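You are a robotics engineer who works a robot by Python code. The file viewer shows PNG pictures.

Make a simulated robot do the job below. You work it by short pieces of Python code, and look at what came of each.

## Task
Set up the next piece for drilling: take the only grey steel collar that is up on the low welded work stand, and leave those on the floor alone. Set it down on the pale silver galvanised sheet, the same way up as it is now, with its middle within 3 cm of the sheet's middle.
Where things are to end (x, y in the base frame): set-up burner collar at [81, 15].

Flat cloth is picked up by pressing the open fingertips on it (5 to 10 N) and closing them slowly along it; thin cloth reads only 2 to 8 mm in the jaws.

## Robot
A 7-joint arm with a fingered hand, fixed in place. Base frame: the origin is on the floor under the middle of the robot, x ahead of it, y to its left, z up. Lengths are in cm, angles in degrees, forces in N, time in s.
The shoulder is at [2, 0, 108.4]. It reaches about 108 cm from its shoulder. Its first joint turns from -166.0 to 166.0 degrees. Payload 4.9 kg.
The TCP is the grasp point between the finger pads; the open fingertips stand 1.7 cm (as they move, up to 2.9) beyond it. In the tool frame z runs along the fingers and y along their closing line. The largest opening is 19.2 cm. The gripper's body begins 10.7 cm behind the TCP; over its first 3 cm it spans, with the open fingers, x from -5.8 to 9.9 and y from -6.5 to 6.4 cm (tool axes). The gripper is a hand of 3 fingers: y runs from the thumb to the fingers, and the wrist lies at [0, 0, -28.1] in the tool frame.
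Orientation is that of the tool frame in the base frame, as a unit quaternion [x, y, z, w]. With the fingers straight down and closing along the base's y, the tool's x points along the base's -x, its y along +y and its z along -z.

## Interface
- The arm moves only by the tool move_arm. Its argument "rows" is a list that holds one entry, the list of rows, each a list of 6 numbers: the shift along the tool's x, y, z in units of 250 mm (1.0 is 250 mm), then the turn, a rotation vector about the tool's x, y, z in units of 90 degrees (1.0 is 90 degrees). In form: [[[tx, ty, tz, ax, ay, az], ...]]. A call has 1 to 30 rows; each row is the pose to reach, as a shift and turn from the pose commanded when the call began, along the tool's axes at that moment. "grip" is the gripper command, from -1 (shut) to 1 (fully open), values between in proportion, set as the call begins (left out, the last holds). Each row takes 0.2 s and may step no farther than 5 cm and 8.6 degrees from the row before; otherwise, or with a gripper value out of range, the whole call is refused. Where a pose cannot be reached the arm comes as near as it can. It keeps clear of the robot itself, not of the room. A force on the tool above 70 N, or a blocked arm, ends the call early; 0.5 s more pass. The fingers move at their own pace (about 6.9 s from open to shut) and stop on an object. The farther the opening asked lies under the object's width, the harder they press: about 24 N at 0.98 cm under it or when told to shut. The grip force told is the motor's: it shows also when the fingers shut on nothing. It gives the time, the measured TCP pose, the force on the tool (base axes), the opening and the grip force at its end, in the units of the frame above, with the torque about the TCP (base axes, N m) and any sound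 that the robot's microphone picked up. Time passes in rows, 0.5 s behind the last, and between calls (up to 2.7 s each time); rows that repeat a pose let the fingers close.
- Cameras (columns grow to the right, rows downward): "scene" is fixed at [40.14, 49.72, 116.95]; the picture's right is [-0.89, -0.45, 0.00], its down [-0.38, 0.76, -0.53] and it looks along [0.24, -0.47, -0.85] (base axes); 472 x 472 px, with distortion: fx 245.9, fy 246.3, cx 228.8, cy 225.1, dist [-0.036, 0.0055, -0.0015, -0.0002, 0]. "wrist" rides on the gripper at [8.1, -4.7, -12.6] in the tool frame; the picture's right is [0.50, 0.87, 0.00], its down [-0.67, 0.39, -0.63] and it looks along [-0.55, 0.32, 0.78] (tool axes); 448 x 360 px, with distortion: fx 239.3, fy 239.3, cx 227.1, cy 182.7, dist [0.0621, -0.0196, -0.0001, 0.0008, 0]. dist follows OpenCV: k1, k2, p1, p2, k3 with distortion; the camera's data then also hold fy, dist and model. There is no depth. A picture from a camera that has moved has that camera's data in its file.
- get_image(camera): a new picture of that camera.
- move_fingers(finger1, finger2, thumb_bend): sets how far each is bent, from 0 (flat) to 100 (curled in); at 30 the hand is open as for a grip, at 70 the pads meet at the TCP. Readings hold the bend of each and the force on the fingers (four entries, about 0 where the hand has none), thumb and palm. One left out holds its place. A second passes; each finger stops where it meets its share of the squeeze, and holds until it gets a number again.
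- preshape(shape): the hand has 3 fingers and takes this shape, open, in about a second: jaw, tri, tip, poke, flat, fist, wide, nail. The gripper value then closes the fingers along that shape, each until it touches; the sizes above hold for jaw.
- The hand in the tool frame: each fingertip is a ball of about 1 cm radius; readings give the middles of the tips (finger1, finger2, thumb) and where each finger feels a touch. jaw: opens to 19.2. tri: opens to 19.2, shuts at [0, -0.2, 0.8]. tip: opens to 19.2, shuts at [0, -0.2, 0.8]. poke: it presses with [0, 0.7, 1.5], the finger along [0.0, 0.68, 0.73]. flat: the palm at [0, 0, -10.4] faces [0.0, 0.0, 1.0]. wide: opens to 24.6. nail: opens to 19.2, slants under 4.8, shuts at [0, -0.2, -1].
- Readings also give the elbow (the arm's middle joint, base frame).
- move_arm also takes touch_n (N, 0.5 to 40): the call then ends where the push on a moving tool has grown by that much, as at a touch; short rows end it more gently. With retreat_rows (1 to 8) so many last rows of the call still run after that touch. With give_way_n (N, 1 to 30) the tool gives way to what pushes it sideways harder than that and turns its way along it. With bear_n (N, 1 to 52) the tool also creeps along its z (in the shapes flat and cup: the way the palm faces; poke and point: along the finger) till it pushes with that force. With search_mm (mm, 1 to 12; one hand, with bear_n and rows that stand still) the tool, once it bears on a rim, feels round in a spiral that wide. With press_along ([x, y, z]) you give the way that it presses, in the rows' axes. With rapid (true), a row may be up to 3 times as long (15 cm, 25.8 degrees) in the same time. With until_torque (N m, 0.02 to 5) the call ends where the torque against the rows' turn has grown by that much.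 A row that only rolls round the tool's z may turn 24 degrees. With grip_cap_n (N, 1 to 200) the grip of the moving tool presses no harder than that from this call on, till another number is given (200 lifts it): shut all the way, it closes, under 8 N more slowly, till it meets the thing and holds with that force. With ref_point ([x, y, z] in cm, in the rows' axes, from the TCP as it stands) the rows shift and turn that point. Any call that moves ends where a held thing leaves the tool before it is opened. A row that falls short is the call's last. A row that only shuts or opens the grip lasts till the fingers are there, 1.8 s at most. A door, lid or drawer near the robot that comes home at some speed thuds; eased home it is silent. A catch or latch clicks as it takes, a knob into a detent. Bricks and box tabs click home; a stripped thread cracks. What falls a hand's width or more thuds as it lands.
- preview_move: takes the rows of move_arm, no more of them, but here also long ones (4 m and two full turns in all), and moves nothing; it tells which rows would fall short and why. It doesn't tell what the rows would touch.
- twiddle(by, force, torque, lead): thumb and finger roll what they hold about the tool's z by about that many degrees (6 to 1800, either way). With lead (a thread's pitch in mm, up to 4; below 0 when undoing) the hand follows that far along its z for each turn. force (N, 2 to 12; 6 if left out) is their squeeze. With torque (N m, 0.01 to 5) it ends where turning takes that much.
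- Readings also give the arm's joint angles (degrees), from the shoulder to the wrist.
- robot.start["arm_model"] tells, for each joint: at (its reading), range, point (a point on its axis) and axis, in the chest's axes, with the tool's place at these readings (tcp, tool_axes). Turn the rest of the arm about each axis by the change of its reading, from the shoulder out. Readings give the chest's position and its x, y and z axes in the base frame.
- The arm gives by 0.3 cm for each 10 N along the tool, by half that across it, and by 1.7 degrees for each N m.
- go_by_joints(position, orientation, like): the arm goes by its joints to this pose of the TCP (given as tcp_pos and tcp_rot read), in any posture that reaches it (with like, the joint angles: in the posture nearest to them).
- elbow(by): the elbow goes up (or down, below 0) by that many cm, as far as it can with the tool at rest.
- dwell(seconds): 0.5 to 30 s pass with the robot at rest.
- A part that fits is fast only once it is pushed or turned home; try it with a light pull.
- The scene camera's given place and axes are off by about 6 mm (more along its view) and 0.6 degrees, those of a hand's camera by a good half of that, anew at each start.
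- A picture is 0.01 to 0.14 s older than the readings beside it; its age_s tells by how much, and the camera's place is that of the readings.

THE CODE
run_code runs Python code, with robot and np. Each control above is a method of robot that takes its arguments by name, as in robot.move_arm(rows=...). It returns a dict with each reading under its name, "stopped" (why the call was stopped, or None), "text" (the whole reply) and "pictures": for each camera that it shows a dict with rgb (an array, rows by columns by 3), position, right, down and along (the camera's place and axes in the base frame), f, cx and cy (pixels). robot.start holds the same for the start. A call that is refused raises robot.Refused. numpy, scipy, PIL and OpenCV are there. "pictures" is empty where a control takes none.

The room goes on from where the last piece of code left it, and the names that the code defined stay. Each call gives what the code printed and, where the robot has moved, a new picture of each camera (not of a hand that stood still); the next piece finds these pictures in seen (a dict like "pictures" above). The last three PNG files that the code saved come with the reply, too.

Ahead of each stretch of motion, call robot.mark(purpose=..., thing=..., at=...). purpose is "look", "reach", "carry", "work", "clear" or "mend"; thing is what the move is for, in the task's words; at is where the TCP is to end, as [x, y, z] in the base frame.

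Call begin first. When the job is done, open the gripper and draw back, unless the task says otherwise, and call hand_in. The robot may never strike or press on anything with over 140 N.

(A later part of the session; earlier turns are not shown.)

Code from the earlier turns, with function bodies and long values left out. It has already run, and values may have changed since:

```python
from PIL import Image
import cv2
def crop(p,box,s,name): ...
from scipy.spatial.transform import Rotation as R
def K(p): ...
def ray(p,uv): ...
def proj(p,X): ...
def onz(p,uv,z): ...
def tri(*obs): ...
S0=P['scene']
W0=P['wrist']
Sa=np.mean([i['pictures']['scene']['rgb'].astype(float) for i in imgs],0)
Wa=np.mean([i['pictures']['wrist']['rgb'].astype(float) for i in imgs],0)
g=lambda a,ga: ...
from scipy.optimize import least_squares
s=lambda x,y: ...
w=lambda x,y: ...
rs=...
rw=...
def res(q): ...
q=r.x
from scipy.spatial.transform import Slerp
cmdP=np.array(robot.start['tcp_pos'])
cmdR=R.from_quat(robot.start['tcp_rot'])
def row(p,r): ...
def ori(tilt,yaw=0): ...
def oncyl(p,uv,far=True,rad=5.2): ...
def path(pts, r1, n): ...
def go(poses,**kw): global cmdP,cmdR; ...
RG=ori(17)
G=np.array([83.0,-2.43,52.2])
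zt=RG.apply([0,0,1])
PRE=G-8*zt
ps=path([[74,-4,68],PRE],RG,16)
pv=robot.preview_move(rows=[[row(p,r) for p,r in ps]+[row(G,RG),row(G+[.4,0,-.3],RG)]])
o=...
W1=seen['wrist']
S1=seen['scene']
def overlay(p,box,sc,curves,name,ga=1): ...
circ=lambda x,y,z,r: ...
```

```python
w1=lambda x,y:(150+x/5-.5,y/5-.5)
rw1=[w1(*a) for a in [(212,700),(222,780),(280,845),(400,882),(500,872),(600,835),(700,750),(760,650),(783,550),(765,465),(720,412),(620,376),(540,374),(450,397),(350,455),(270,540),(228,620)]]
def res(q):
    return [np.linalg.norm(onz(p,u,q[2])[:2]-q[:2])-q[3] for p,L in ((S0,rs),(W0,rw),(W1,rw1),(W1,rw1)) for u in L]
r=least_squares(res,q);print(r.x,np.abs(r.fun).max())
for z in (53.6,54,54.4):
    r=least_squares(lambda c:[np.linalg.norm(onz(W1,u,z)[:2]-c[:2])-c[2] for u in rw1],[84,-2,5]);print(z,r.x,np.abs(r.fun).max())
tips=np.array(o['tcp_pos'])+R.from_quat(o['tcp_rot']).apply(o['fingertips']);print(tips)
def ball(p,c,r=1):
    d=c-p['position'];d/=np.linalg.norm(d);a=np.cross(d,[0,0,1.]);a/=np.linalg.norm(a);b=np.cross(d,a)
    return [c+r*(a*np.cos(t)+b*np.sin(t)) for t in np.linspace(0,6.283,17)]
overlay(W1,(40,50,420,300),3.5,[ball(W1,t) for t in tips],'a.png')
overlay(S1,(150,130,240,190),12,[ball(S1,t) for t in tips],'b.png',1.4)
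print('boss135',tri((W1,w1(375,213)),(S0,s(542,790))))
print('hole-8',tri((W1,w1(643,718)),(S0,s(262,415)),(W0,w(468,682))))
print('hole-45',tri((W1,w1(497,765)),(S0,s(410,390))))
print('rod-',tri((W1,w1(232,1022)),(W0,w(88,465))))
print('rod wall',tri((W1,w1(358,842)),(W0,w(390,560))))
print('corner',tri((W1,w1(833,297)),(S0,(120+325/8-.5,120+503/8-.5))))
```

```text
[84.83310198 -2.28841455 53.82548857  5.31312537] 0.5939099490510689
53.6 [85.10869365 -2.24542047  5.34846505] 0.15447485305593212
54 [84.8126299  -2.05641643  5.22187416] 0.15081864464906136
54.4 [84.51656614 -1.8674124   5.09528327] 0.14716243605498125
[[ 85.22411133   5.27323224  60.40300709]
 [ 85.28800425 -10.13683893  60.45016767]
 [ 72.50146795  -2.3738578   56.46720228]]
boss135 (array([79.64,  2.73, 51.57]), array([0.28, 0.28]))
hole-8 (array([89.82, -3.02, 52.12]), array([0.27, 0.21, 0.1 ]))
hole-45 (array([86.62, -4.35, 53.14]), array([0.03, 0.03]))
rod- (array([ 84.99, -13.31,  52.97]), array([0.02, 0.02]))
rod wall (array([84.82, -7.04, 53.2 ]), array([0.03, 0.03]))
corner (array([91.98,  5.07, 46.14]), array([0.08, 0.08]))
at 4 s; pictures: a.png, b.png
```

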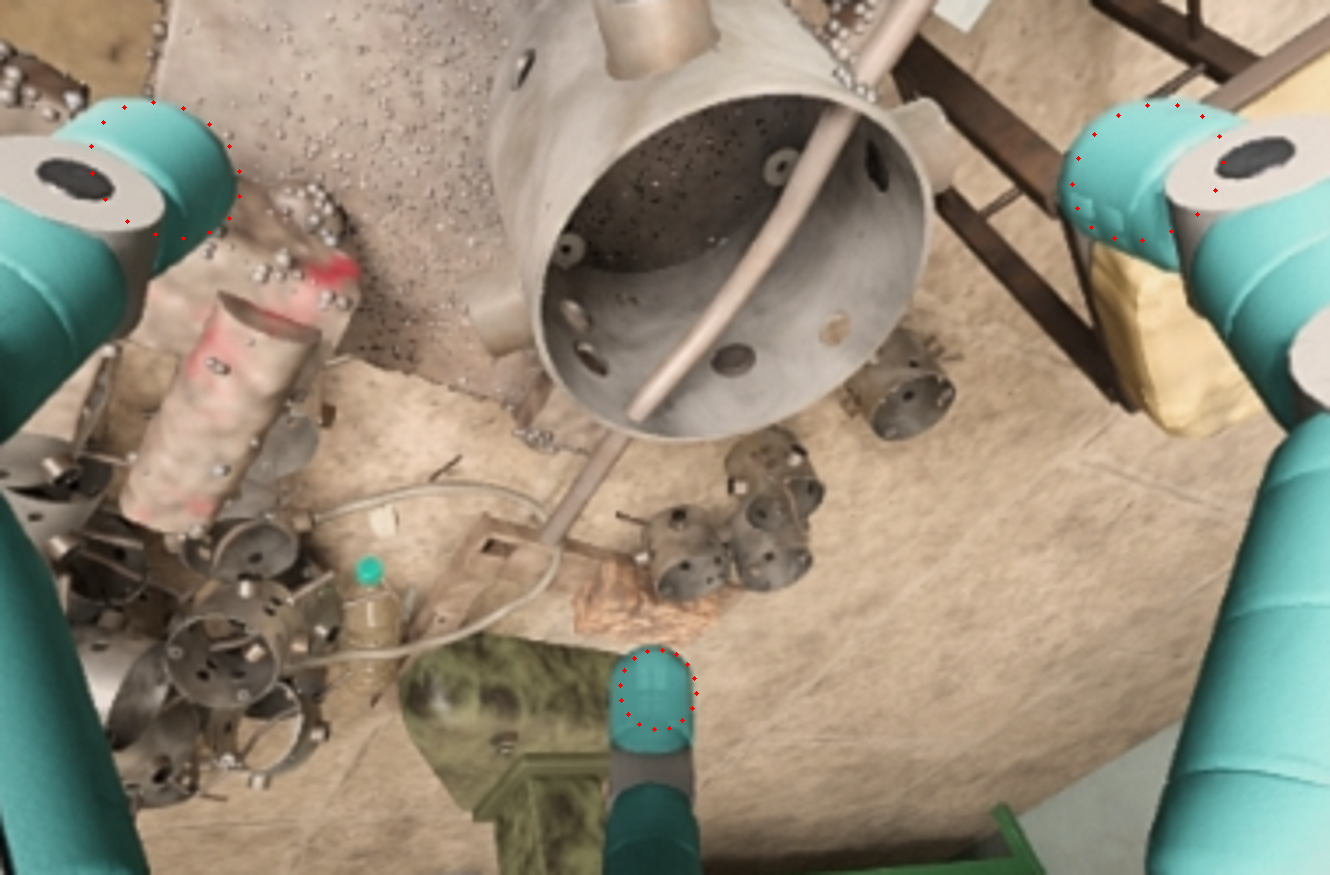

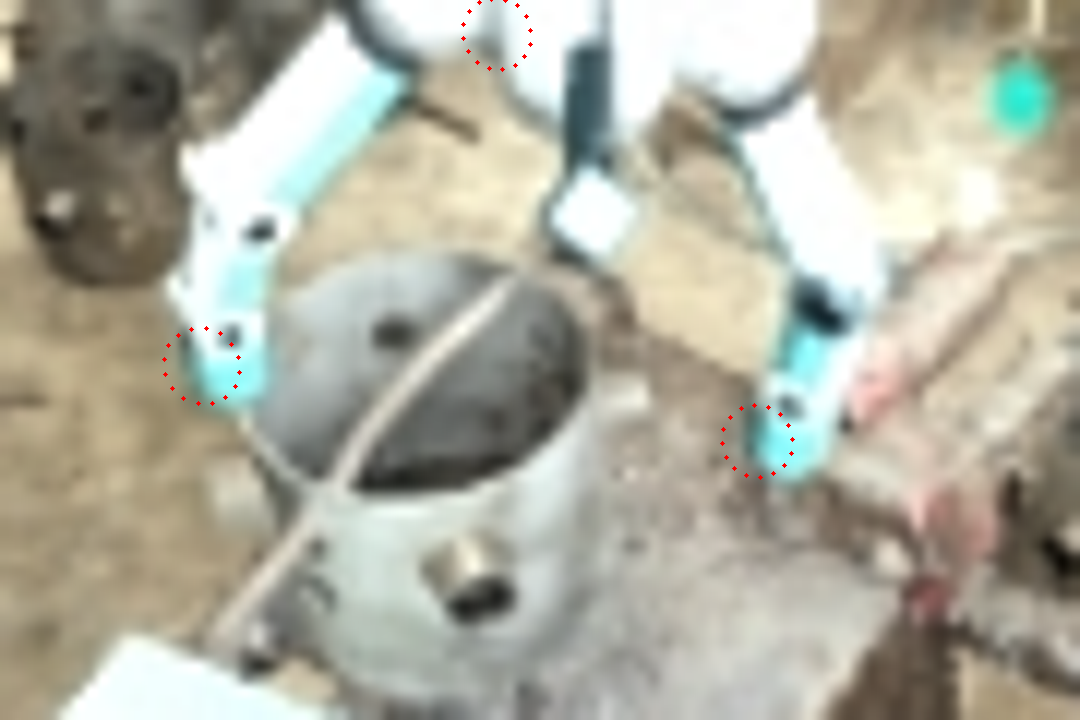

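```python
def adj(p,v):
    A=np.stack([p['right'],p['down'],p['along']],1);B=A@R.from_rotvec(v[3:6],degrees=True).as_matrix()
    return dict(p,position=p['position']+A@v[:3],right=B[:,0],down=B[:,1],along=B[:,2])
s8=lambda x,y:(120+x/8-.5,120+y/8-.5); w5=lambda x,y:(130+x/5-.5,160+y/5-.5)
F={'c--':[('S',s8(738,665)),('W0',w5(685,247))],'c-+':[('S',s8(503,1030)),('W0',w5(1040,393))],'c++':[('S',s8(72,826)),('W0',w5(750,607))],
'c+-':[('S',s8(325,503)),('W1',w1(833,297))],'rod+':[('S',s(140,850)),('W0',w(1052,757))],'rod-':[('W0',w(85,465)),('W1',w1(232,1022))],
'b135':[('W1',w1(375,213)),('S',s(542,790))],'b225':[('S',s(790,480)),('W0',w(497,330)),('W1',w1(137,712))],'hole':[('W1',w1(643,718)),('S',s(262,415)),('W0',w(468,682))],'hole2':[('W1',w1(200,348)),('W0',w(755,260))],'blue':[('S',s8(928,815)),('W0',w5(940,103))]}
tw=proj(W1,tips)+np.array([[-7,0],[-6,0],[-3,-2]])/3.5
ts=np.array([[150+230/12-.5,130+368/12-.5],[150+789/12-.5,130+445/12-.5]])
def cams(v): return {'S':adj(S0,v[:6]),'W0':adj(W0,v[6:12]),'W1':adj(W1,v[6:12])}
def res(v):
    C=cams(v);c=v[12:16];out=list(v[:6]/.5)+list(v[6:12]/.3)
    for i,(k,ob) in enumerate(F.items()):
        for n,u in ob: out+=list((proj(C[n],v[16+3*i:19+3*i])[0]-u)/(1.5 if n=='W1' else .6))
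    for n,L in (('S',rs),('W0',rw),('W1',rw1)): out+=[(np.linalg.norm(onz(C[n],u,c[2])[:2]-c[:2])-c[3])/.2 for u in L]
    out+=list((proj(C['W1'],tips)-tw).ravel()/1.2)+list((proj(C['S'],tips[[0,2]])-ts).ravel()/.5)
    zz=v[18:28:3];out+=list((zz-zz.mean())/.1)
    return out
C=cams(np.zeros(12))
v0=np.r_[np.zeros(12),q,np.concatenate([tri(*[(C[n],u) for n,u in ob])[0] for ob in F.values()])]
r=least_squares(res,v0);V=r.x;print(V[:16].round(2),np.abs(r.fun).max())
for i,k in enumerate(F):print(k,V[16+3*i:19+3*i].round(2))
C=cams(V);q=V[12:16]
for a in [(775,392),(812,515),(795,450)]: print('b45',onz(C['W1'],w1(*a),50.9)-q[:3])
for a in [(690,360),(925,0),(330,880)]: print('rod',onz(C['W1'],w1(*a),53.1)-q[:3])
print(oncyl(C['W1'],w1(497,765),rad=5.1),oncyl(C['W1'],w1(702,485),rad=5.1))
```

```text
[-3.700e-01 -2.700e-01  2.300e-01 -2.100e-01 -2.600e-01  1.000e-02
  9.000e-02 -0.000e+00 -8.000e-02 -1.700e-01 -1.000e-02  6.000e-02
  8.512e+01 -2.170e+00  5.381e+01  5.350e+00] 1.2445753576059815
c-- [70.65  4.66 45.19]
c-+ [70.32 24.84 45.13]
c++ [92.51 25.01 45.16]
c+- [93.08  5.03 45.17]
rod+ [84.9   9.04 53.13]
rod- [ 85.05 -13.29  53.12]
b135 [80.23  2.75 51.04]
b225 [80.32 -7.06 50.79]
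hole [90.31 -2.86 52.  ]
hole2 [79.91 -1.4  46.93]
blue [59.3   8.14 45.58]
b45 [ 3.53084299  5.70672771 -2.90540565]
b45 [ 6.23728147  4.20286463 -2.90540565]
b45 [ 4.79277738  5.05759799 -2.90540565]
rod [-0.03408971  5.72381044 -0.70540565]
rod [-0.18846003 10.6474559  -0.70540565]
rod [-0.10193024 -6.19377337 -0.70540565]
(array([88.7, -5.8, 50.8]), np.float64(-45.0)) (array([88.6,  1.6, 50.9]), np.float64(47.0))
at 4 s; pictures: none, as the robot has not moved
```

```python
for t in (17,18,19,20,21):
    RG=ori(t);G=np.array([87.3,-2.17,51.7])-RG.apply([0,3.5,.8])
    pv=robot.preview_move(rows=[[row(G,RG),row(G+[.3,0,-.3],RG)]]);print(t,G,pv['text'])
    if 'every row is in reach' in pv['text']:break
robot.mark(purpose='reach',thing='grey steel collar on the work stand',at=list(G))
o=go(path([G],RG,7),touch_n=6)
```

```text
17 [83.71903599 -2.17       51.44174284] would fall short: row 1, 2 (row 1: the arm is stretched; short by 0.4 cm and 0.0 degrees; no clear posture reaches the last pose from here; it does with the tool turned by [0.0, -30.0, 0.0] degrees about the base axes)
fingertips at the last pose, as now bent (base frame): [[88.6, 5.4, 51.7], [88.7, -9.9, 51.8], [75.9, -2.2, 47.9]]
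18 [83.7240886  -2.17       51.37928573] would fall short: row 2 (row 2: the arm is stretched; short by 0.3 cm and 0.0 degrees; no clear posture reaches the last pose from here; it does with the tool turned by [0.0, -30.0, 0.0] degrees about the base axes)
fingertips at the last pose, as now bent (base frame): [[88.6, 5.4, 51.8], [88.7, -9.9, 51.8], [75.9, -2.2, 47.6]]
19 [83.73023046 -2.17       51.31692632] every row is in reach
fingertips at the last pose, as now bent (base frame): [[88.6, 5.4, 51.8], [88.7, -9.9, 51.8], [76.0, -2.2, 47.4]]
time_s: 7.8
tcp_pos: [83.95, -2.15, 51.41]
tcp_rot: [0.698, 0.697, 0.117, 0.116]
contact_force: [0.3, -0.5, 0.4]
ft_torque: [-0.02, 0.03, 0.01]
grip_width: 15.7
gripper_force: 0.2
shape: jaw
bend: [37.0, 37.0, 38.0]
finger forces: [0.0, 0.0, 0.1, 0.1, 0.0, 0.0]
fingertips: [[7.72, 4.42, 0.8], [-7.69, 4.51, 0.82], [0.06, -8.89, 0.85]]
joint angles: [-3.7, 103.2, -2.3, 21.3, -1.9, 39.0, 5.0]
elbow: [36.82, 2.04, 97.4]
joints allow a turn about the tool's z of: [160.0, -170.0]
chest position: [0.09, -0.08, 108.28]
chest axes: [[1.0, 0.0, -0.0001], [0.0, 1.0, 0.0], [0.0001, 0.0, 1.0]]
at 8 s; pictures: scene, wrist
```

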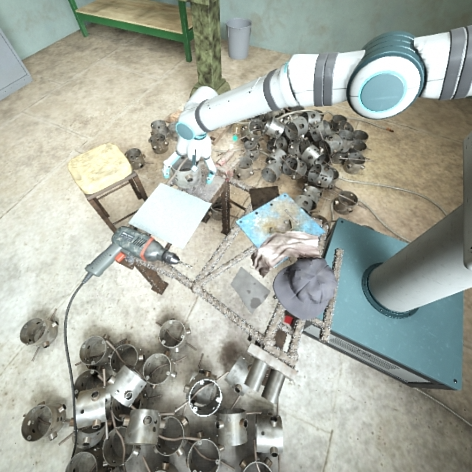

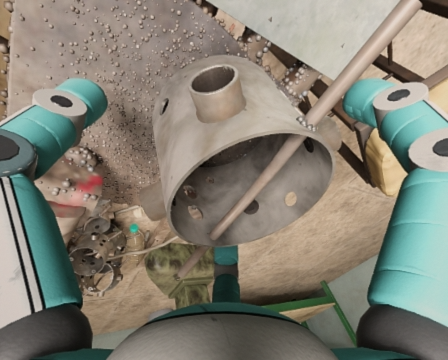

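```python
W2=adj(seen['wrist'],V[6:12])
Rm=R.from_quat(o['tcp_rot']);Pm=np.array(o['tcp_pos'])
T=Pm+Rm.apply([[6.0,3.44,.8],[-6.0,3.52,.8],[0,-5.85,.8]]);print(T-q[:3])
overlay(W2,(100,0,420,290),4,[circ(*q),circ(q[0],q[1],45.15,q[3])]+[ball(W2,t,1.1) for t in T],'a.png')
```

```text
[[ 2.35155844  6.01382659 -2.02427373]
 [ 2.41327413 -5.98627963 -2.01780803]
 [-6.44113803  0.02896032 -5.05312903]]
at 8 s; pictures: a.png
```

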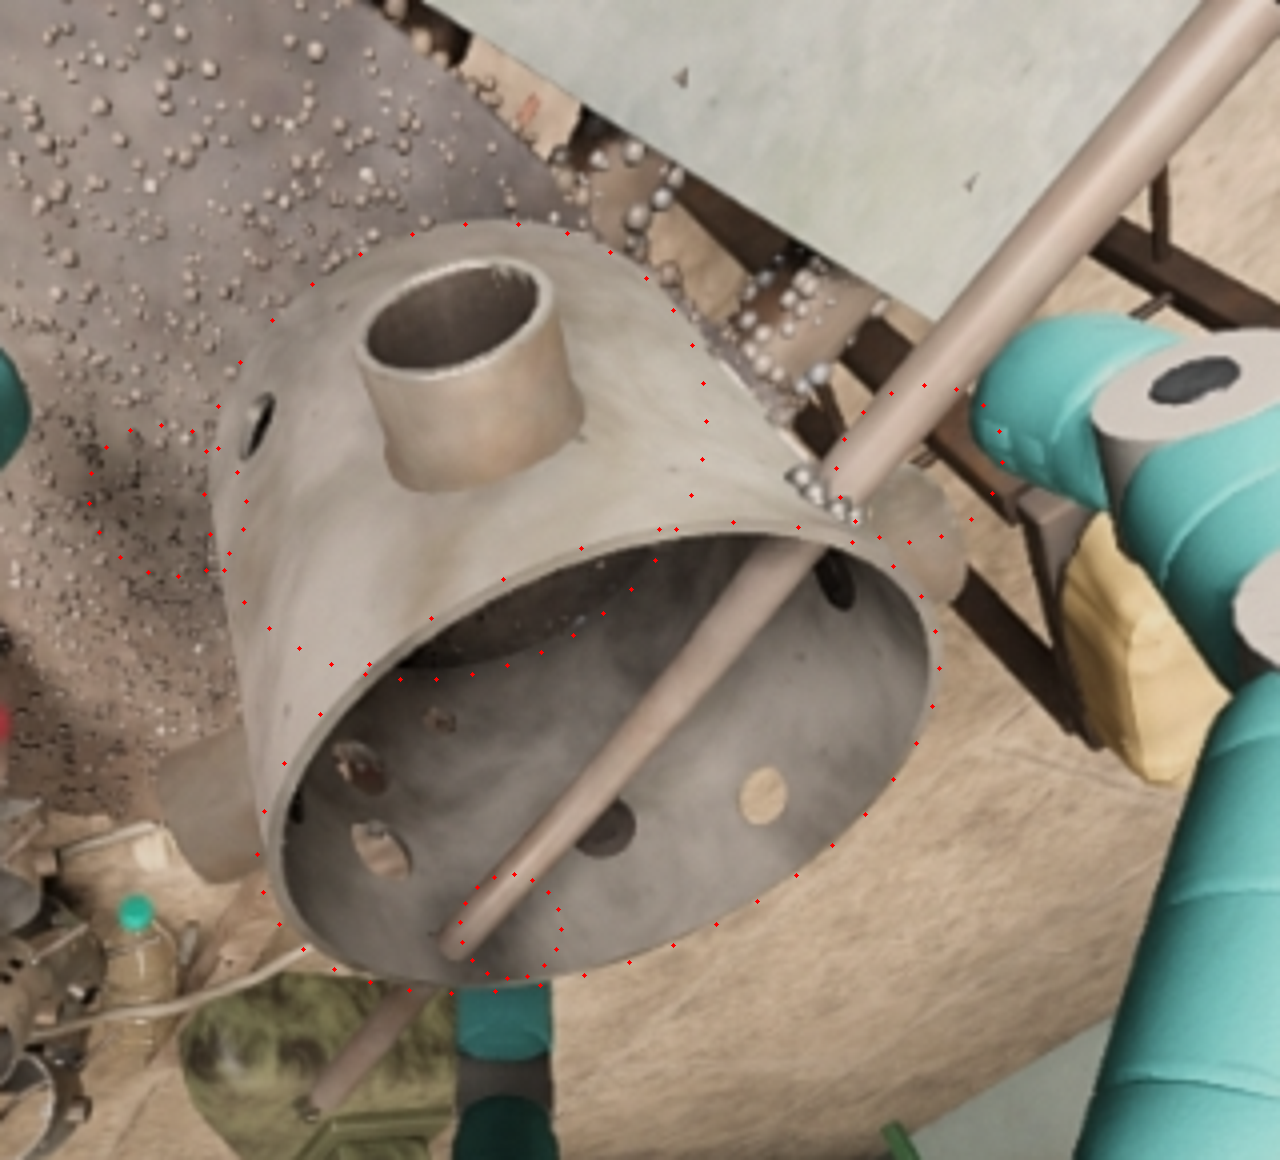

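```python
o=go([(cmdP,cmdR)],grip=-1)
W3=adj(robot.get_image(camera='wrist')['pictures']['wrist'],V[6:12])
overlay(W3,(60,0,420,290),3.5,[circ(*q),circ(q[0],q[1],45.15,q[3])],'a.png')
```

```text
time_s: 11.8
tcp_pos: [83.82, -2.12, 51.32]
tcp_rot: [0.698, 0.698, 0.114, 0.114]
contact_force: [-0.5, 1.0, 0.1]
mean force: [0.14, -0.24, 0.11]
ft_torque: [-0.02, 0.11, 0.03]
grip_width: 9.9
gripper_force: 24.3
shape: jaw
bend: [47.0, 47.0, 52.0]
finger forces: [20.2, 20.2, 0.1, 0.0, 18.9, 0.0]
fingertips: [[5.65, 3.25, 0.71], [-5.58, 3.07, 0.87], [-0.01, -5.19, 0.65]]
touch: [[5.13, 3.06, 0.68], [-5.0, 2.98, 0.72], [0.07, -4.6, 0.88]]
joint angles: [-3.6, 103.9, -2.9, 20.8, -1.8, 39.5, 4.9]
elbow: [36.59, 2.2, 96.58]
joints allow a turn about the tool's z of: [160.0, -170.0]
chest position: [0.1, -0.08, 108.28]
chest axes: [[1.0, 0.0, -0.0002], [0.0, 1.0, 0.0], [0.0002, 0.0, 1.0]]
at 12 s; pictures: scene, wrist, a.png
```

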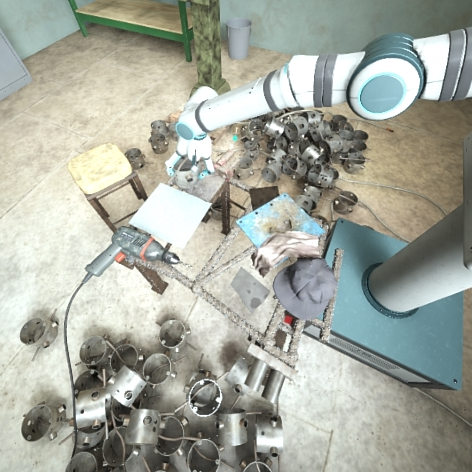

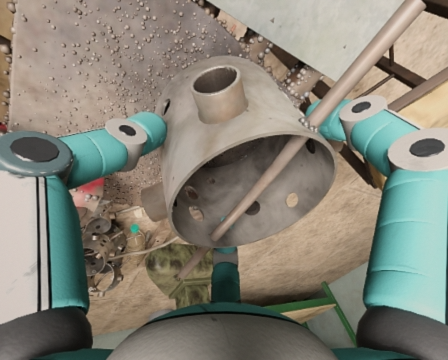

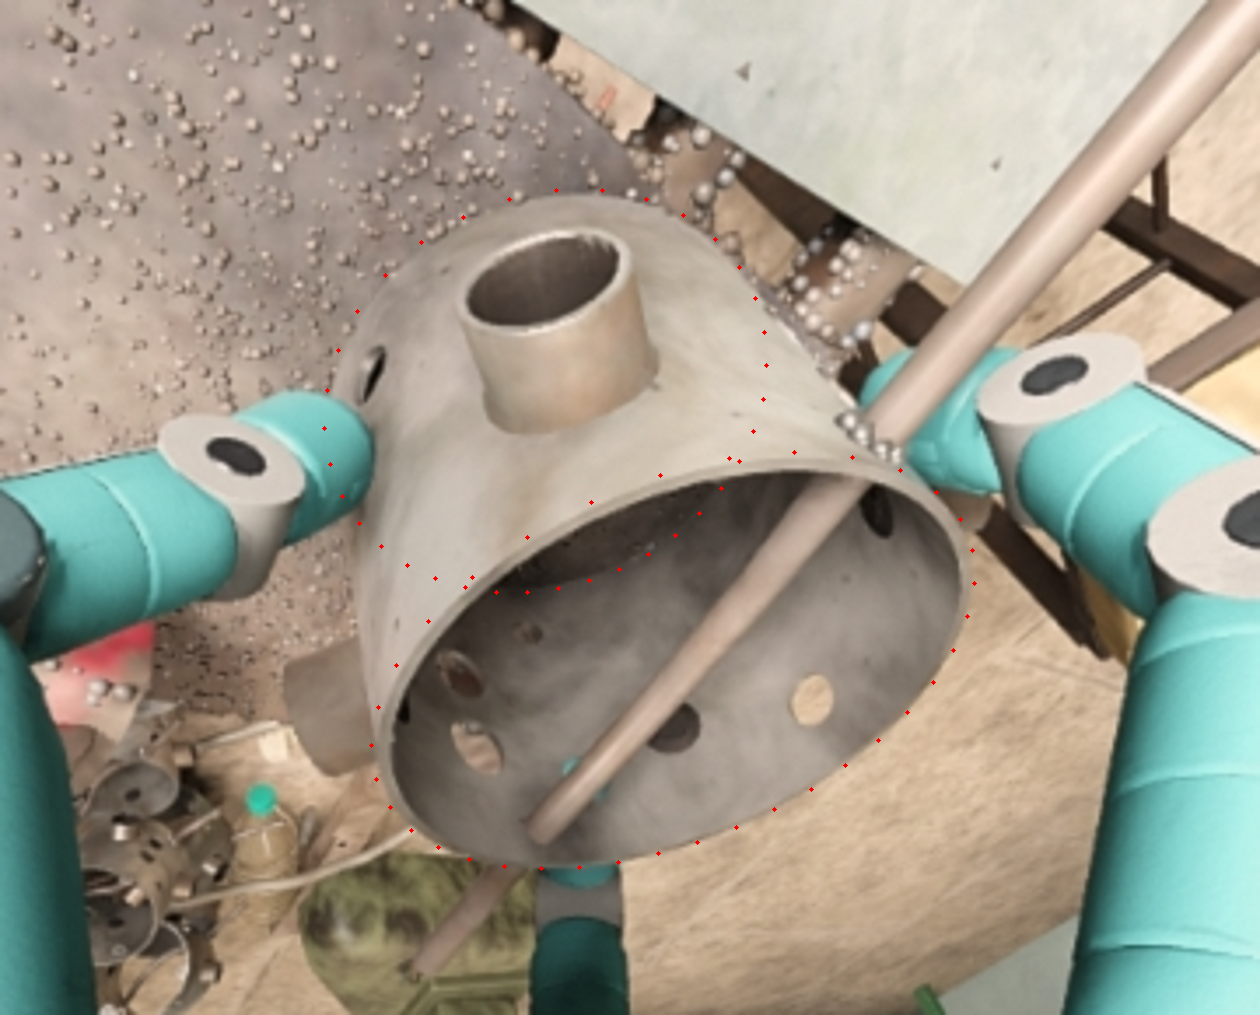

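```python
D=G+[81.3-q[0],14.9-q[1],0]
robot.mark(purpose='carry',thing='grey steel collar to the middle of the galvanised sheet',at=list(D))
ps=path([G+[0,0,7],G+[-.5,0,7],D+[0,0,7],D+[0,0,2.5]],RG,16)
pv=robot.preview_move(rows=[[row(p,r) for p,r in ps]+[row(D-[0,0,1],RG)]]);print(pv['text'])
if 'every row is in reach' in pv['text']:
    o=go(ps)
    W4=adj(robot.get_image(camera='wrist')['pictures']['wrist'],V[6:12])
    d=np.array(o['tcp_pos'])-[83.82,-2.12,51.32]
    overlay(W4,(0,0,448,360),3,[np.array(circ(*q))+d,np.array(circ(q[0],q[1],45.15,q[3]))+d],'a.png')
```

```text
every row is in reach
fingertips at the last pose, as now bent (base frame): [[83.4, 20.6, 50.8], [83.2, 9.3, 50.6], [75.3, 14.9, 48.0]]
time_s: 15.5
tcp_pos: [80.15, 14.83, 53.99]
tcp_rot: [0.698, 0.697, 0.116, 0.116]
contact_force: [-0.3, 1.2, -5.1]
ft_torque: [-0.05, 0.08, -0.01]
grip_width: 9.73
gripper_force: 24.3
shape: jaw
bend: [46.0, 48.0, 52.0]
finger forces: [24.8, 22.3, 0.1, 0.0, 16.7, 0.0]
fingertips: [[5.86, 3.29, 0.84], [-5.4, 3.1, 0.77], [-0.04, -5.08, 0.73]]
touch: [[5.3, 3.1, 0.7], [-4.77, 2.88, 0.74], [0.22, -4.36, 0.91]]
joint angles: [-17.6, 83.0, 11.0, 38.8, -11.5, 29.5, 26.8]
elbow: [35.84, 10.79, 105.35]
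joints allow a turn about the tool's z of: [140.0, -200.0]
chest position: [0.1, -0.07, 108.28]
chest axes: [[1.0, 0.0, -0.0002], [0.0, 1.0, -0.0001], [0.0002, 0.0001, 1.0]]
at 15 s; pictures: scene, wrist, a.png
```

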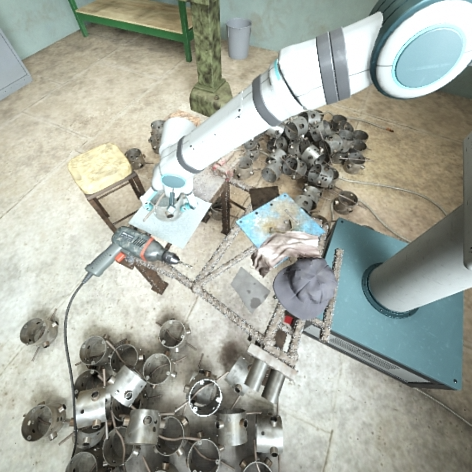

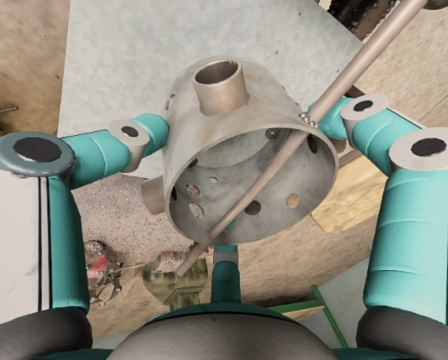

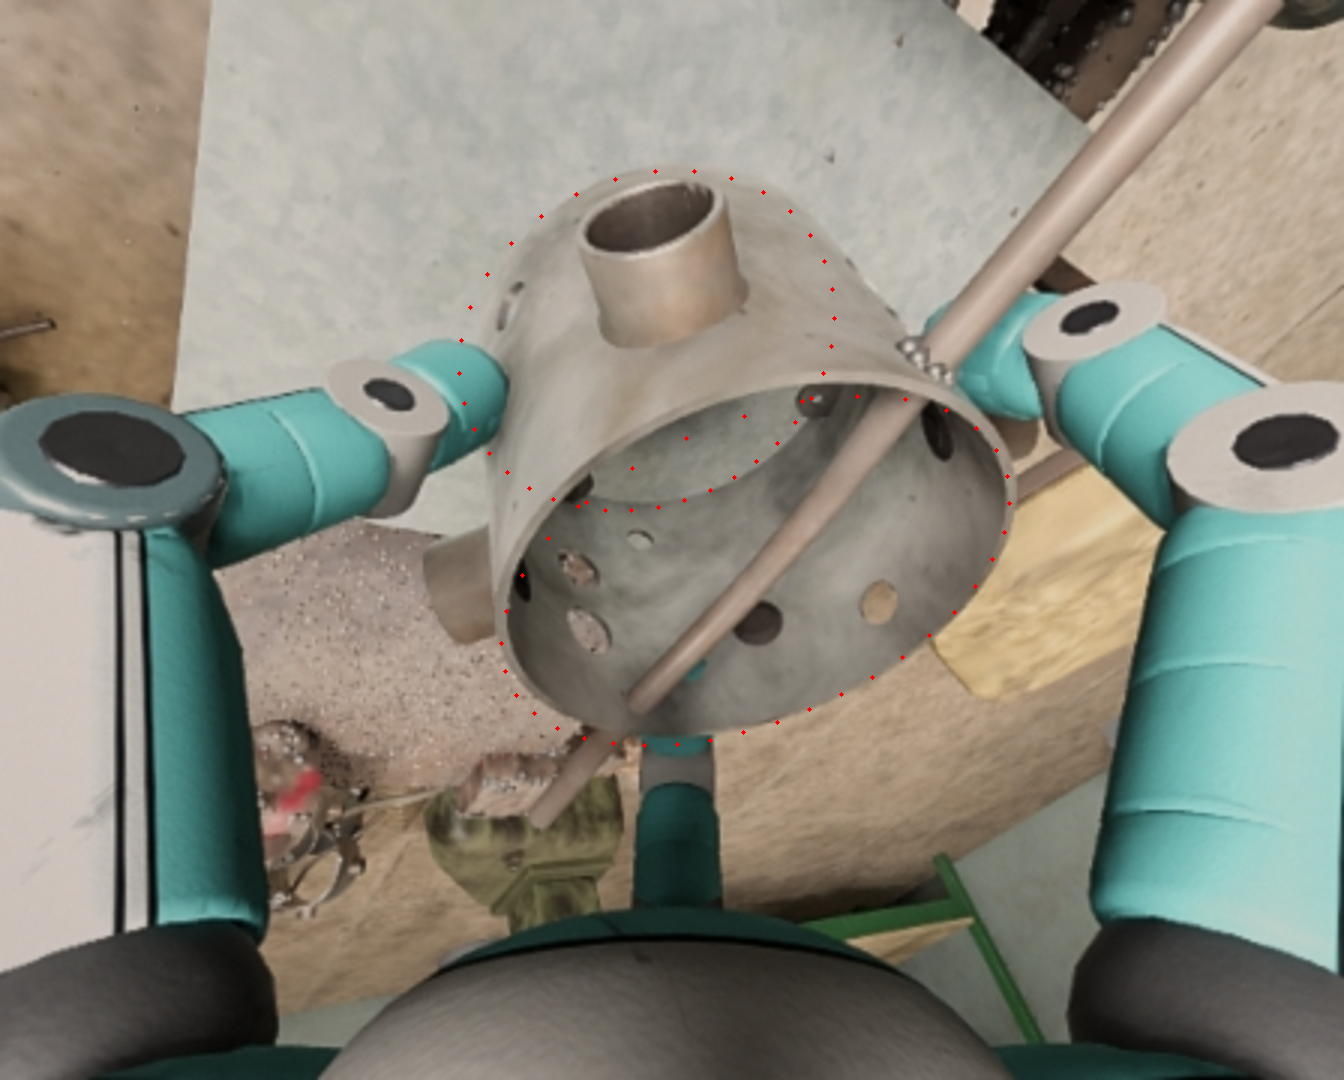

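```python
w3=lambda x,y:(x/3-.5,y/3-.5)
rim=[w3(*a) for a in [(496,615),(510,672),(560,718),(660,738),(760,724),(860,682),(950,615),(1000,550),(1016,490),(990,425),(950,395),(840,370),(760,380),(680,410),(600,460),(540,520)]]
bot=[w3(*a) for a in [(600,187),(690,165),(760,177),(800,205)]]
boti=[w3(*a) for a in [(610,500),(680,500),(740,473),(790,432)]]
def cres(p,u,c,n,rad):
    d=ray(p,u);X=p['position']+d*((c-p['position'])@n)/(d@n);return np.linalg.norm(X-c)-rad
def fit(p,rim,bot,boti,x0):
    def f(v):
        n=np.array([v[3],v[4],1]);n=n/np.linalg.norm(n);c=v[:3]
        return [cres(p,u,c,n,5.3) for u in rim]+[cres(p,u,c-8.65*n,n,5.3) for u in bot]+[cres(p,u,c-8.65*n,n,5.1) for u in boti]
    r=least_squares(f,x0);return r.x[:3].round(2),np.degrees(np.arctan(r.x[3:])).round(1),np.abs(r.fun).max()
print(fit(W4,rim,bot,boti,[81.3,15,56.3,0,0]))
w4=lambda x,y:(100+x/4-.5,y/4-.5)
print(fit(W2,[w4(*a) for a in [(268,850),(290,925),(360,975),(470,986),(600,968),(750,897),(870,803),(925,720),(941,650),(915,575),(860,540),(740,521),(620,540),(500,590),(400,650),(320,735)]],[w4(*a) for a in [(500,218),(600,238),(400,240),(300,300)]],[w4(*a) for a in [(420,667),(500,657),(580,620)]],[85,-2,53.8,0,0]))
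for a in [(213,0),(173,400),(945,0),(1088,128),(370,520)]:print(onz(W4,w3(*a),45.15))
```

```text
(array([81.27, 15.07, 56.37]), array([-2.6,  0.6]), np.float64(0.12754913723629357))
(array([85.22, -2.09, 53.76]), array([0.8, 0. ]), np.float64(0.1184572980522196))
[70.39963406 17.70042136 45.15      ]
[70.58899951  7.93738279 45.15      ]
[84.69779935 25.24974252 45.15      ]
[91.37684532 25.28250834 45.15      ]
[76.28421239  4.76551149 45.15      ]
at 15 s; pictures: none, as the robot has not moved
```

```python
RD=ori(16)
ps=[(D+[0,0,2.0],ori(18)),(D+[0,0,1.5],ori(17)),(D+[0,0,1.0],RD)]+[(D+[0,0,z],RD) for z in (.6,.3,.1,-.1,-.3,-.5,-.7)]
pv=robot.preview_move(rows=[[row(p,r) for p,r in ps]]);print(pv['text'])
if 'every row is in reach' in pv['text']:
    o=go(ps,touch_n=5)
```

```text
every row is in reach
fingertips at the last pose, as now bent (base frame): [[83.4, 20.8, 50.8], [83.2, 9.5, 50.8], [75.3, 14.9, 48.6]]
time_s: 17.5
tcp_pos: [80.07, 14.92, 51.84]
tcp_rot: [0.701, 0.7, 0.096, 0.098]
contact_force: [0.1, -1.2, -3.9]
ft_torque: [0.01, 0.16, 0.01]
grip_width: 9.71
gripper_force: 23.8
shape: jaw
bend: [46.0, 48.0, 53.0]
finger forces: [25.1, 23.8, 0.1, 0.0, 14.9, 0.0]
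fingertips: [[5.96, 3.26, 0.74], [-5.4, 3.1, 0.77], [-0.06, -4.96, 0.69]]
touch: [[5.26, 3.18, 0.76], [-4.82, 3.02, 0.64], [0.17, -4.37, 0.95]]
joint angles: [-17.5, 93.0, 5.0, 30.2, -8.2, 37.1, 23.5]
elbow: [35.53, 10.44, 101.03]
joints allow a turn about the tool's z of: [150.0, -190.0]
chest position: [0.1, -0.07, 108.28]
chest axes: [[1.0, 0.0, -0.0002], [0.0, 1.0, -0.0001], [0.0002, 0.0001, 1.0]]
stopped in row 8: the force on the tool changed by as much as was asked; the commanded pose now lies on the row's line, as far along as the tool got
at 18 s; pictures: scene, wrist
```

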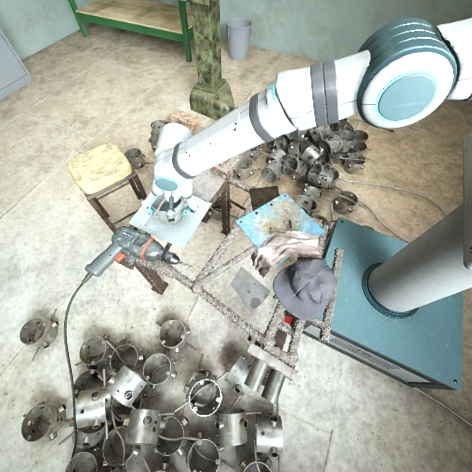

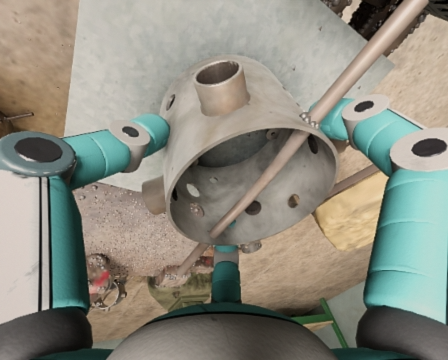

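```python
o=go([(cmdP-[0,0,.18],cmdR)]*3)
fz=o.get('mean force',o['contact_force'])[2]
if fz>-2:
    UP=cmdP-14*cmdR.apply([0,0,1])+[-4,-2,2]
    robot.mark(purpose='clear',thing='grey steel collar on the galvanised sheet',at=list(UP))
    o=go([(cmdP,cmdR)],grip=0.65)
```

```text
time_s: 18.4
tcp_pos: [80.11, 14.86, 51.7]
tcp_rot: [0.701, 0.7, 0.098, 0.099]
contact_force: [0.3, 0.3, -0.4]
mean force: [-0.11, 0.08, -1.62]
ft_torque: [-0.01, 0.25, 0.03]
grip_width: 9.7
gripper_force: 24.0
shape: jaw
bend: [46.0, 48.0, 53.0]
finger forces: [25.3, 24.0, 0.1, 0.0, 15.0, 0.1]
fingertips: [[5.77, 3.39, 0.76], [-5.4, 3.27, 0.82], [-0.06, -4.96, 0.69]]
touch: [[5.17, 3.16, 0.67], [-4.8, 3.01, 0.69], [0.18, -4.43, 0.94]]
joint angles: [-17.4, 92.9, 5.0, 30.3, -7.9, 36.8, 23.2]
elbow: [35.71, 10.69, 101.06]
joints allow a turn about the tool's z of: [150.0, -190.0]
chest position: [0.09, -0.07, 108.28]
chest axes: [[1.0, 0.0, -0.0001], [0.0, 1.0, -0.0001], [0.0001, 0.0001, 1.0]]
time_s: 21.4
tcp_pos: [79.74, 15.01, 51.74]
tcp_rot: [0.701, 0.699, 0.099, 0.099]
contact_force: [0.4, 0.2, 0.3]
mean force: [-0.03, -0.04, -0.88]
ft_torque: [0.03, 0.03, 0.01]
grip_width: 15.98
gripper_force: 0.1
shape: jaw
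bend: [37.0, 37.0, 36.0]
finger forces: [0.1, 0.0, 0.1, 0.0, 0.0, 0.0]
fingertips: [[7.8, 4.54, 0.82], [-7.69, 4.55, 0.77], [0.02, -8.83, 0.8]]
joint angles: [-17.4, 91.8, 5.8, 31.3, -8.1, 36.0, 23.5]
elbow: [35.9, 10.57, 101.28]
joints allow a turn about the tool's z of: [150.0, -190.0]
chest position: [0.09, -0.07, 108.28]
chest axes: [[1.0, 0.0, -0.0001], [0.0, 1.0, -0.0001], [0.0001, 0.0001, 1.0]]
at 21 s; pictures: scene, wrist
```

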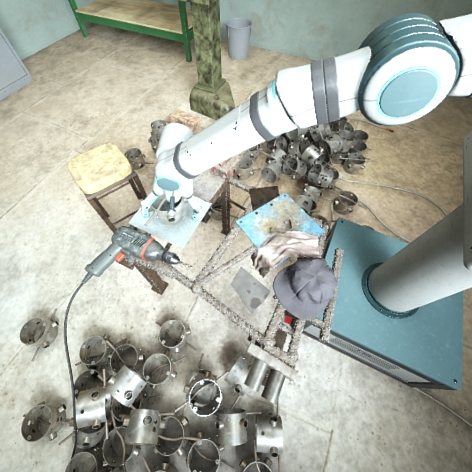

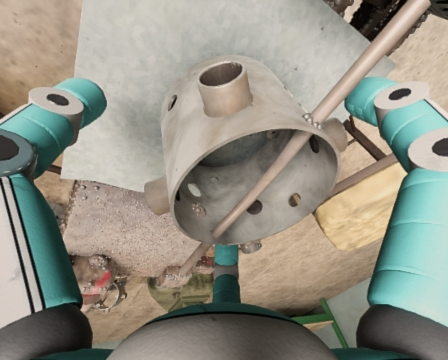

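```python
ps=path([cmdP+[0,0,8],cmdP+[-.5,0,13],UP],cmdR,11)
o=go(ps,grip=1)
W5=adj(robot.get_image(camera='wrist')['pictures']['wrist'],V[6:12]);S5=adj(robot.get_image(camera='scene')['pictures']['scene'],V[:6])
cs=[circ(81.3,15,54,5.3),circ(81.3,15,45.35,5.3),V[16:28].reshape(4,3)]
overlay(W5,(0,0,448,360),3,cs,'a.png')
overlay(S5,(70,130,260,290),6,cs,'b.png',1.4)
Image.fromarray(np.clip(np.abs(S5['rgb']-Sa)*3,0,255).astype(np.uint8)).resize((944,944)).save('c.png')
```

```text
time_s: 24.1
tcp_pos: [72.19, 12.99, 66.82]
tcp_rot: [0.701, 0.699, 0.099, 0.099]
contact_force: [0.2, 1.1, 0.4]
ft_torque: [0.0, 0.01, -0.01]
grip_width: 19.18
gripper_force: 0.0
shape: jaw
bend: [30.0, 30.0, 30.0]
finger forces: [0.0, 0.0, 0.1, 0.0, 0.0, 0.0]
fingertips: [[9.14, 5.34, 0.8], [-9.15, 5.27, 0.66], [0.01, -10.65, 0.87]]
joint angles: [-17.7, 48.7, 21.8, 69.1, -11.3, 25.6, 27.5]
elbow: [32.69, 9.76, 122.66]
joints allow a turn about the tool's z of: [140.0, -200.0]
chest position: [0.09, -0.07, 108.28]
chest axes: [[1.0, 0.0, -0.0001], [0.0, 1.0, -0.0001], [0.0001, 0.0001, 1.0]]
at 24 s; pictures: scene, wrist, a.png, b.png, c.png
```

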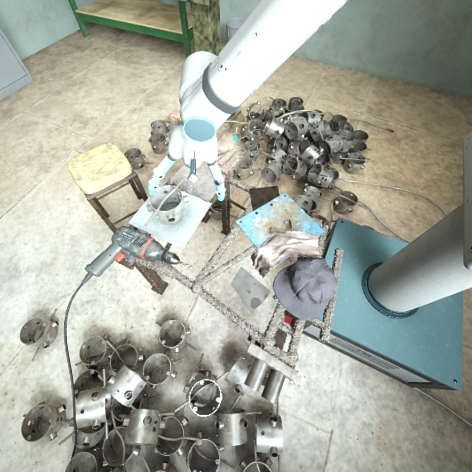

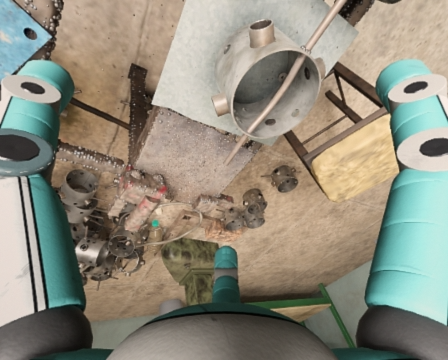

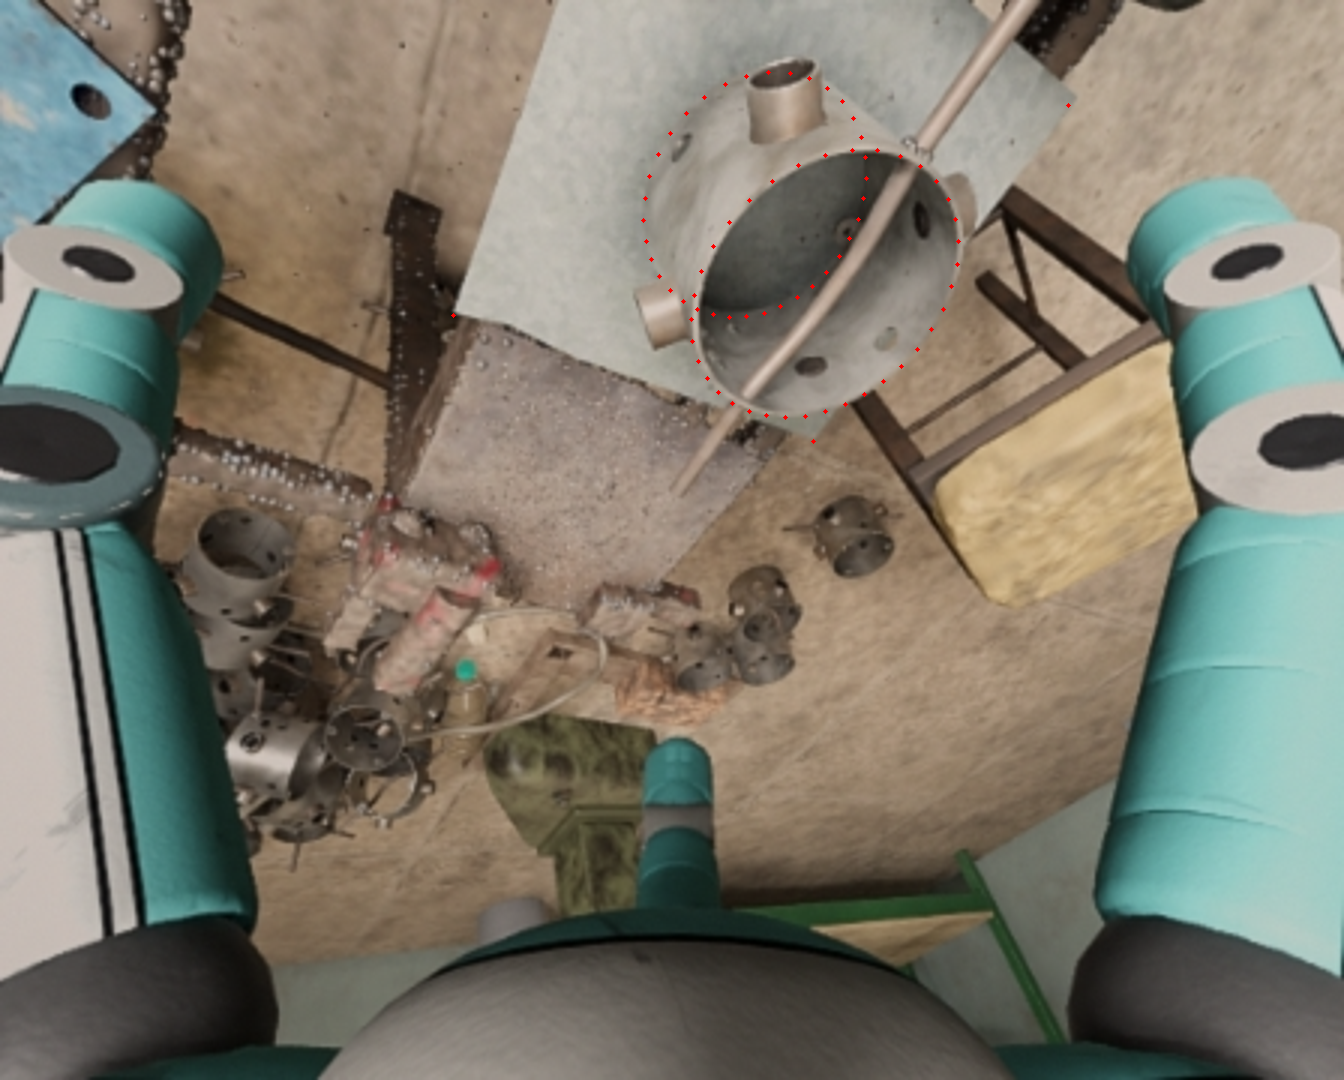

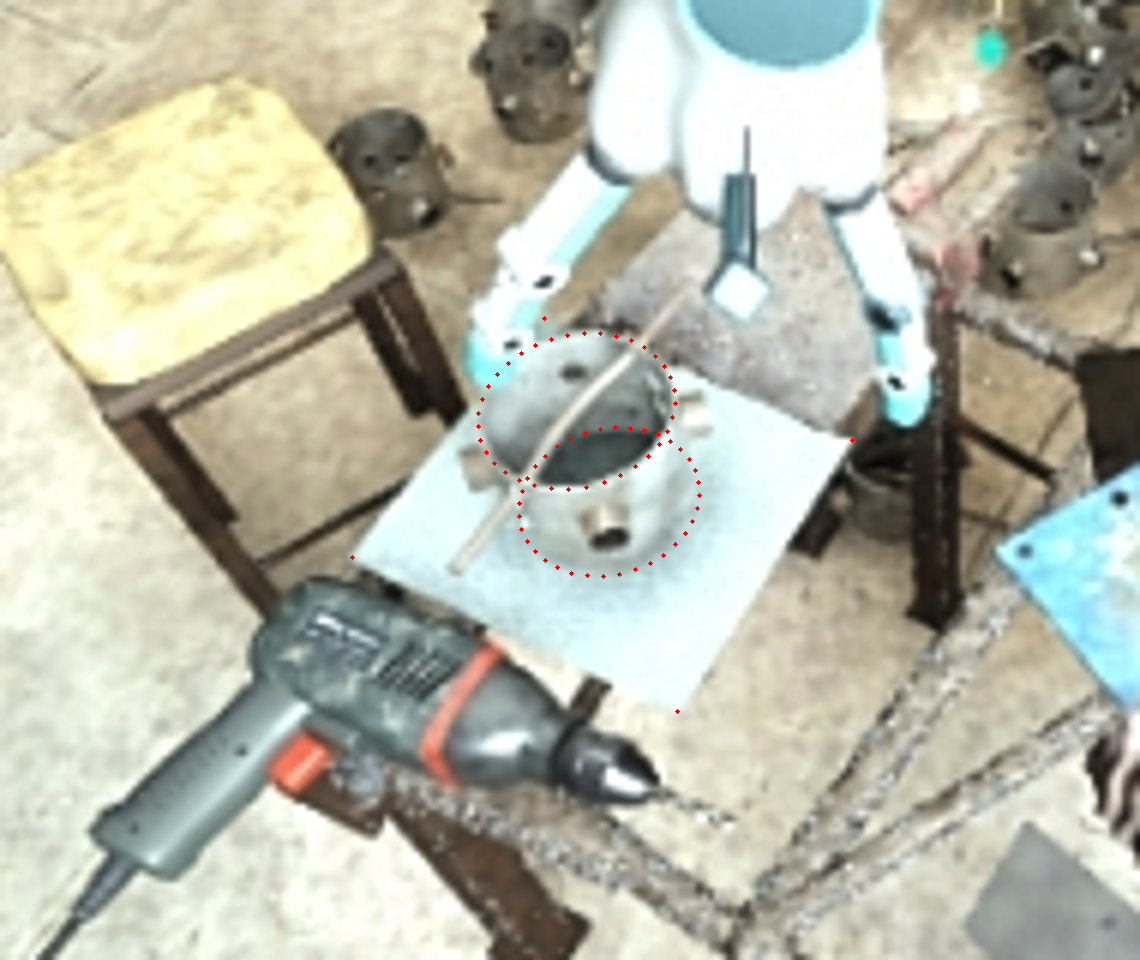

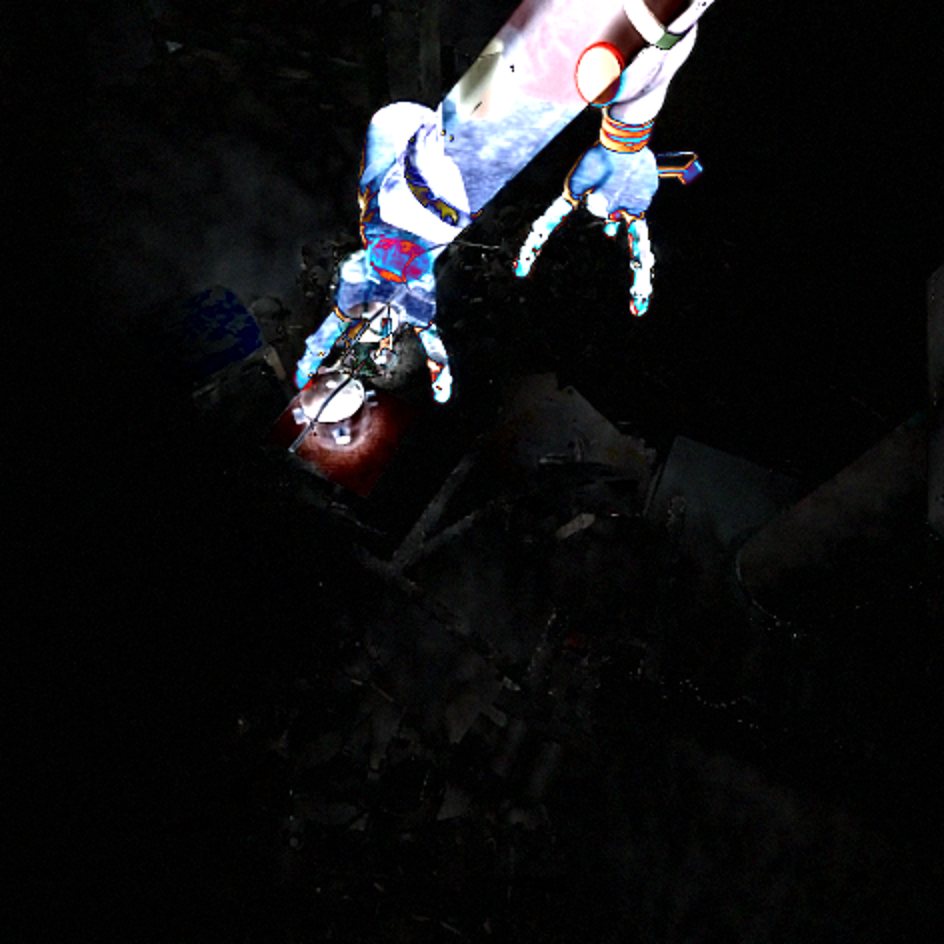

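Request:
hand_in()

```text
Handed in.
```

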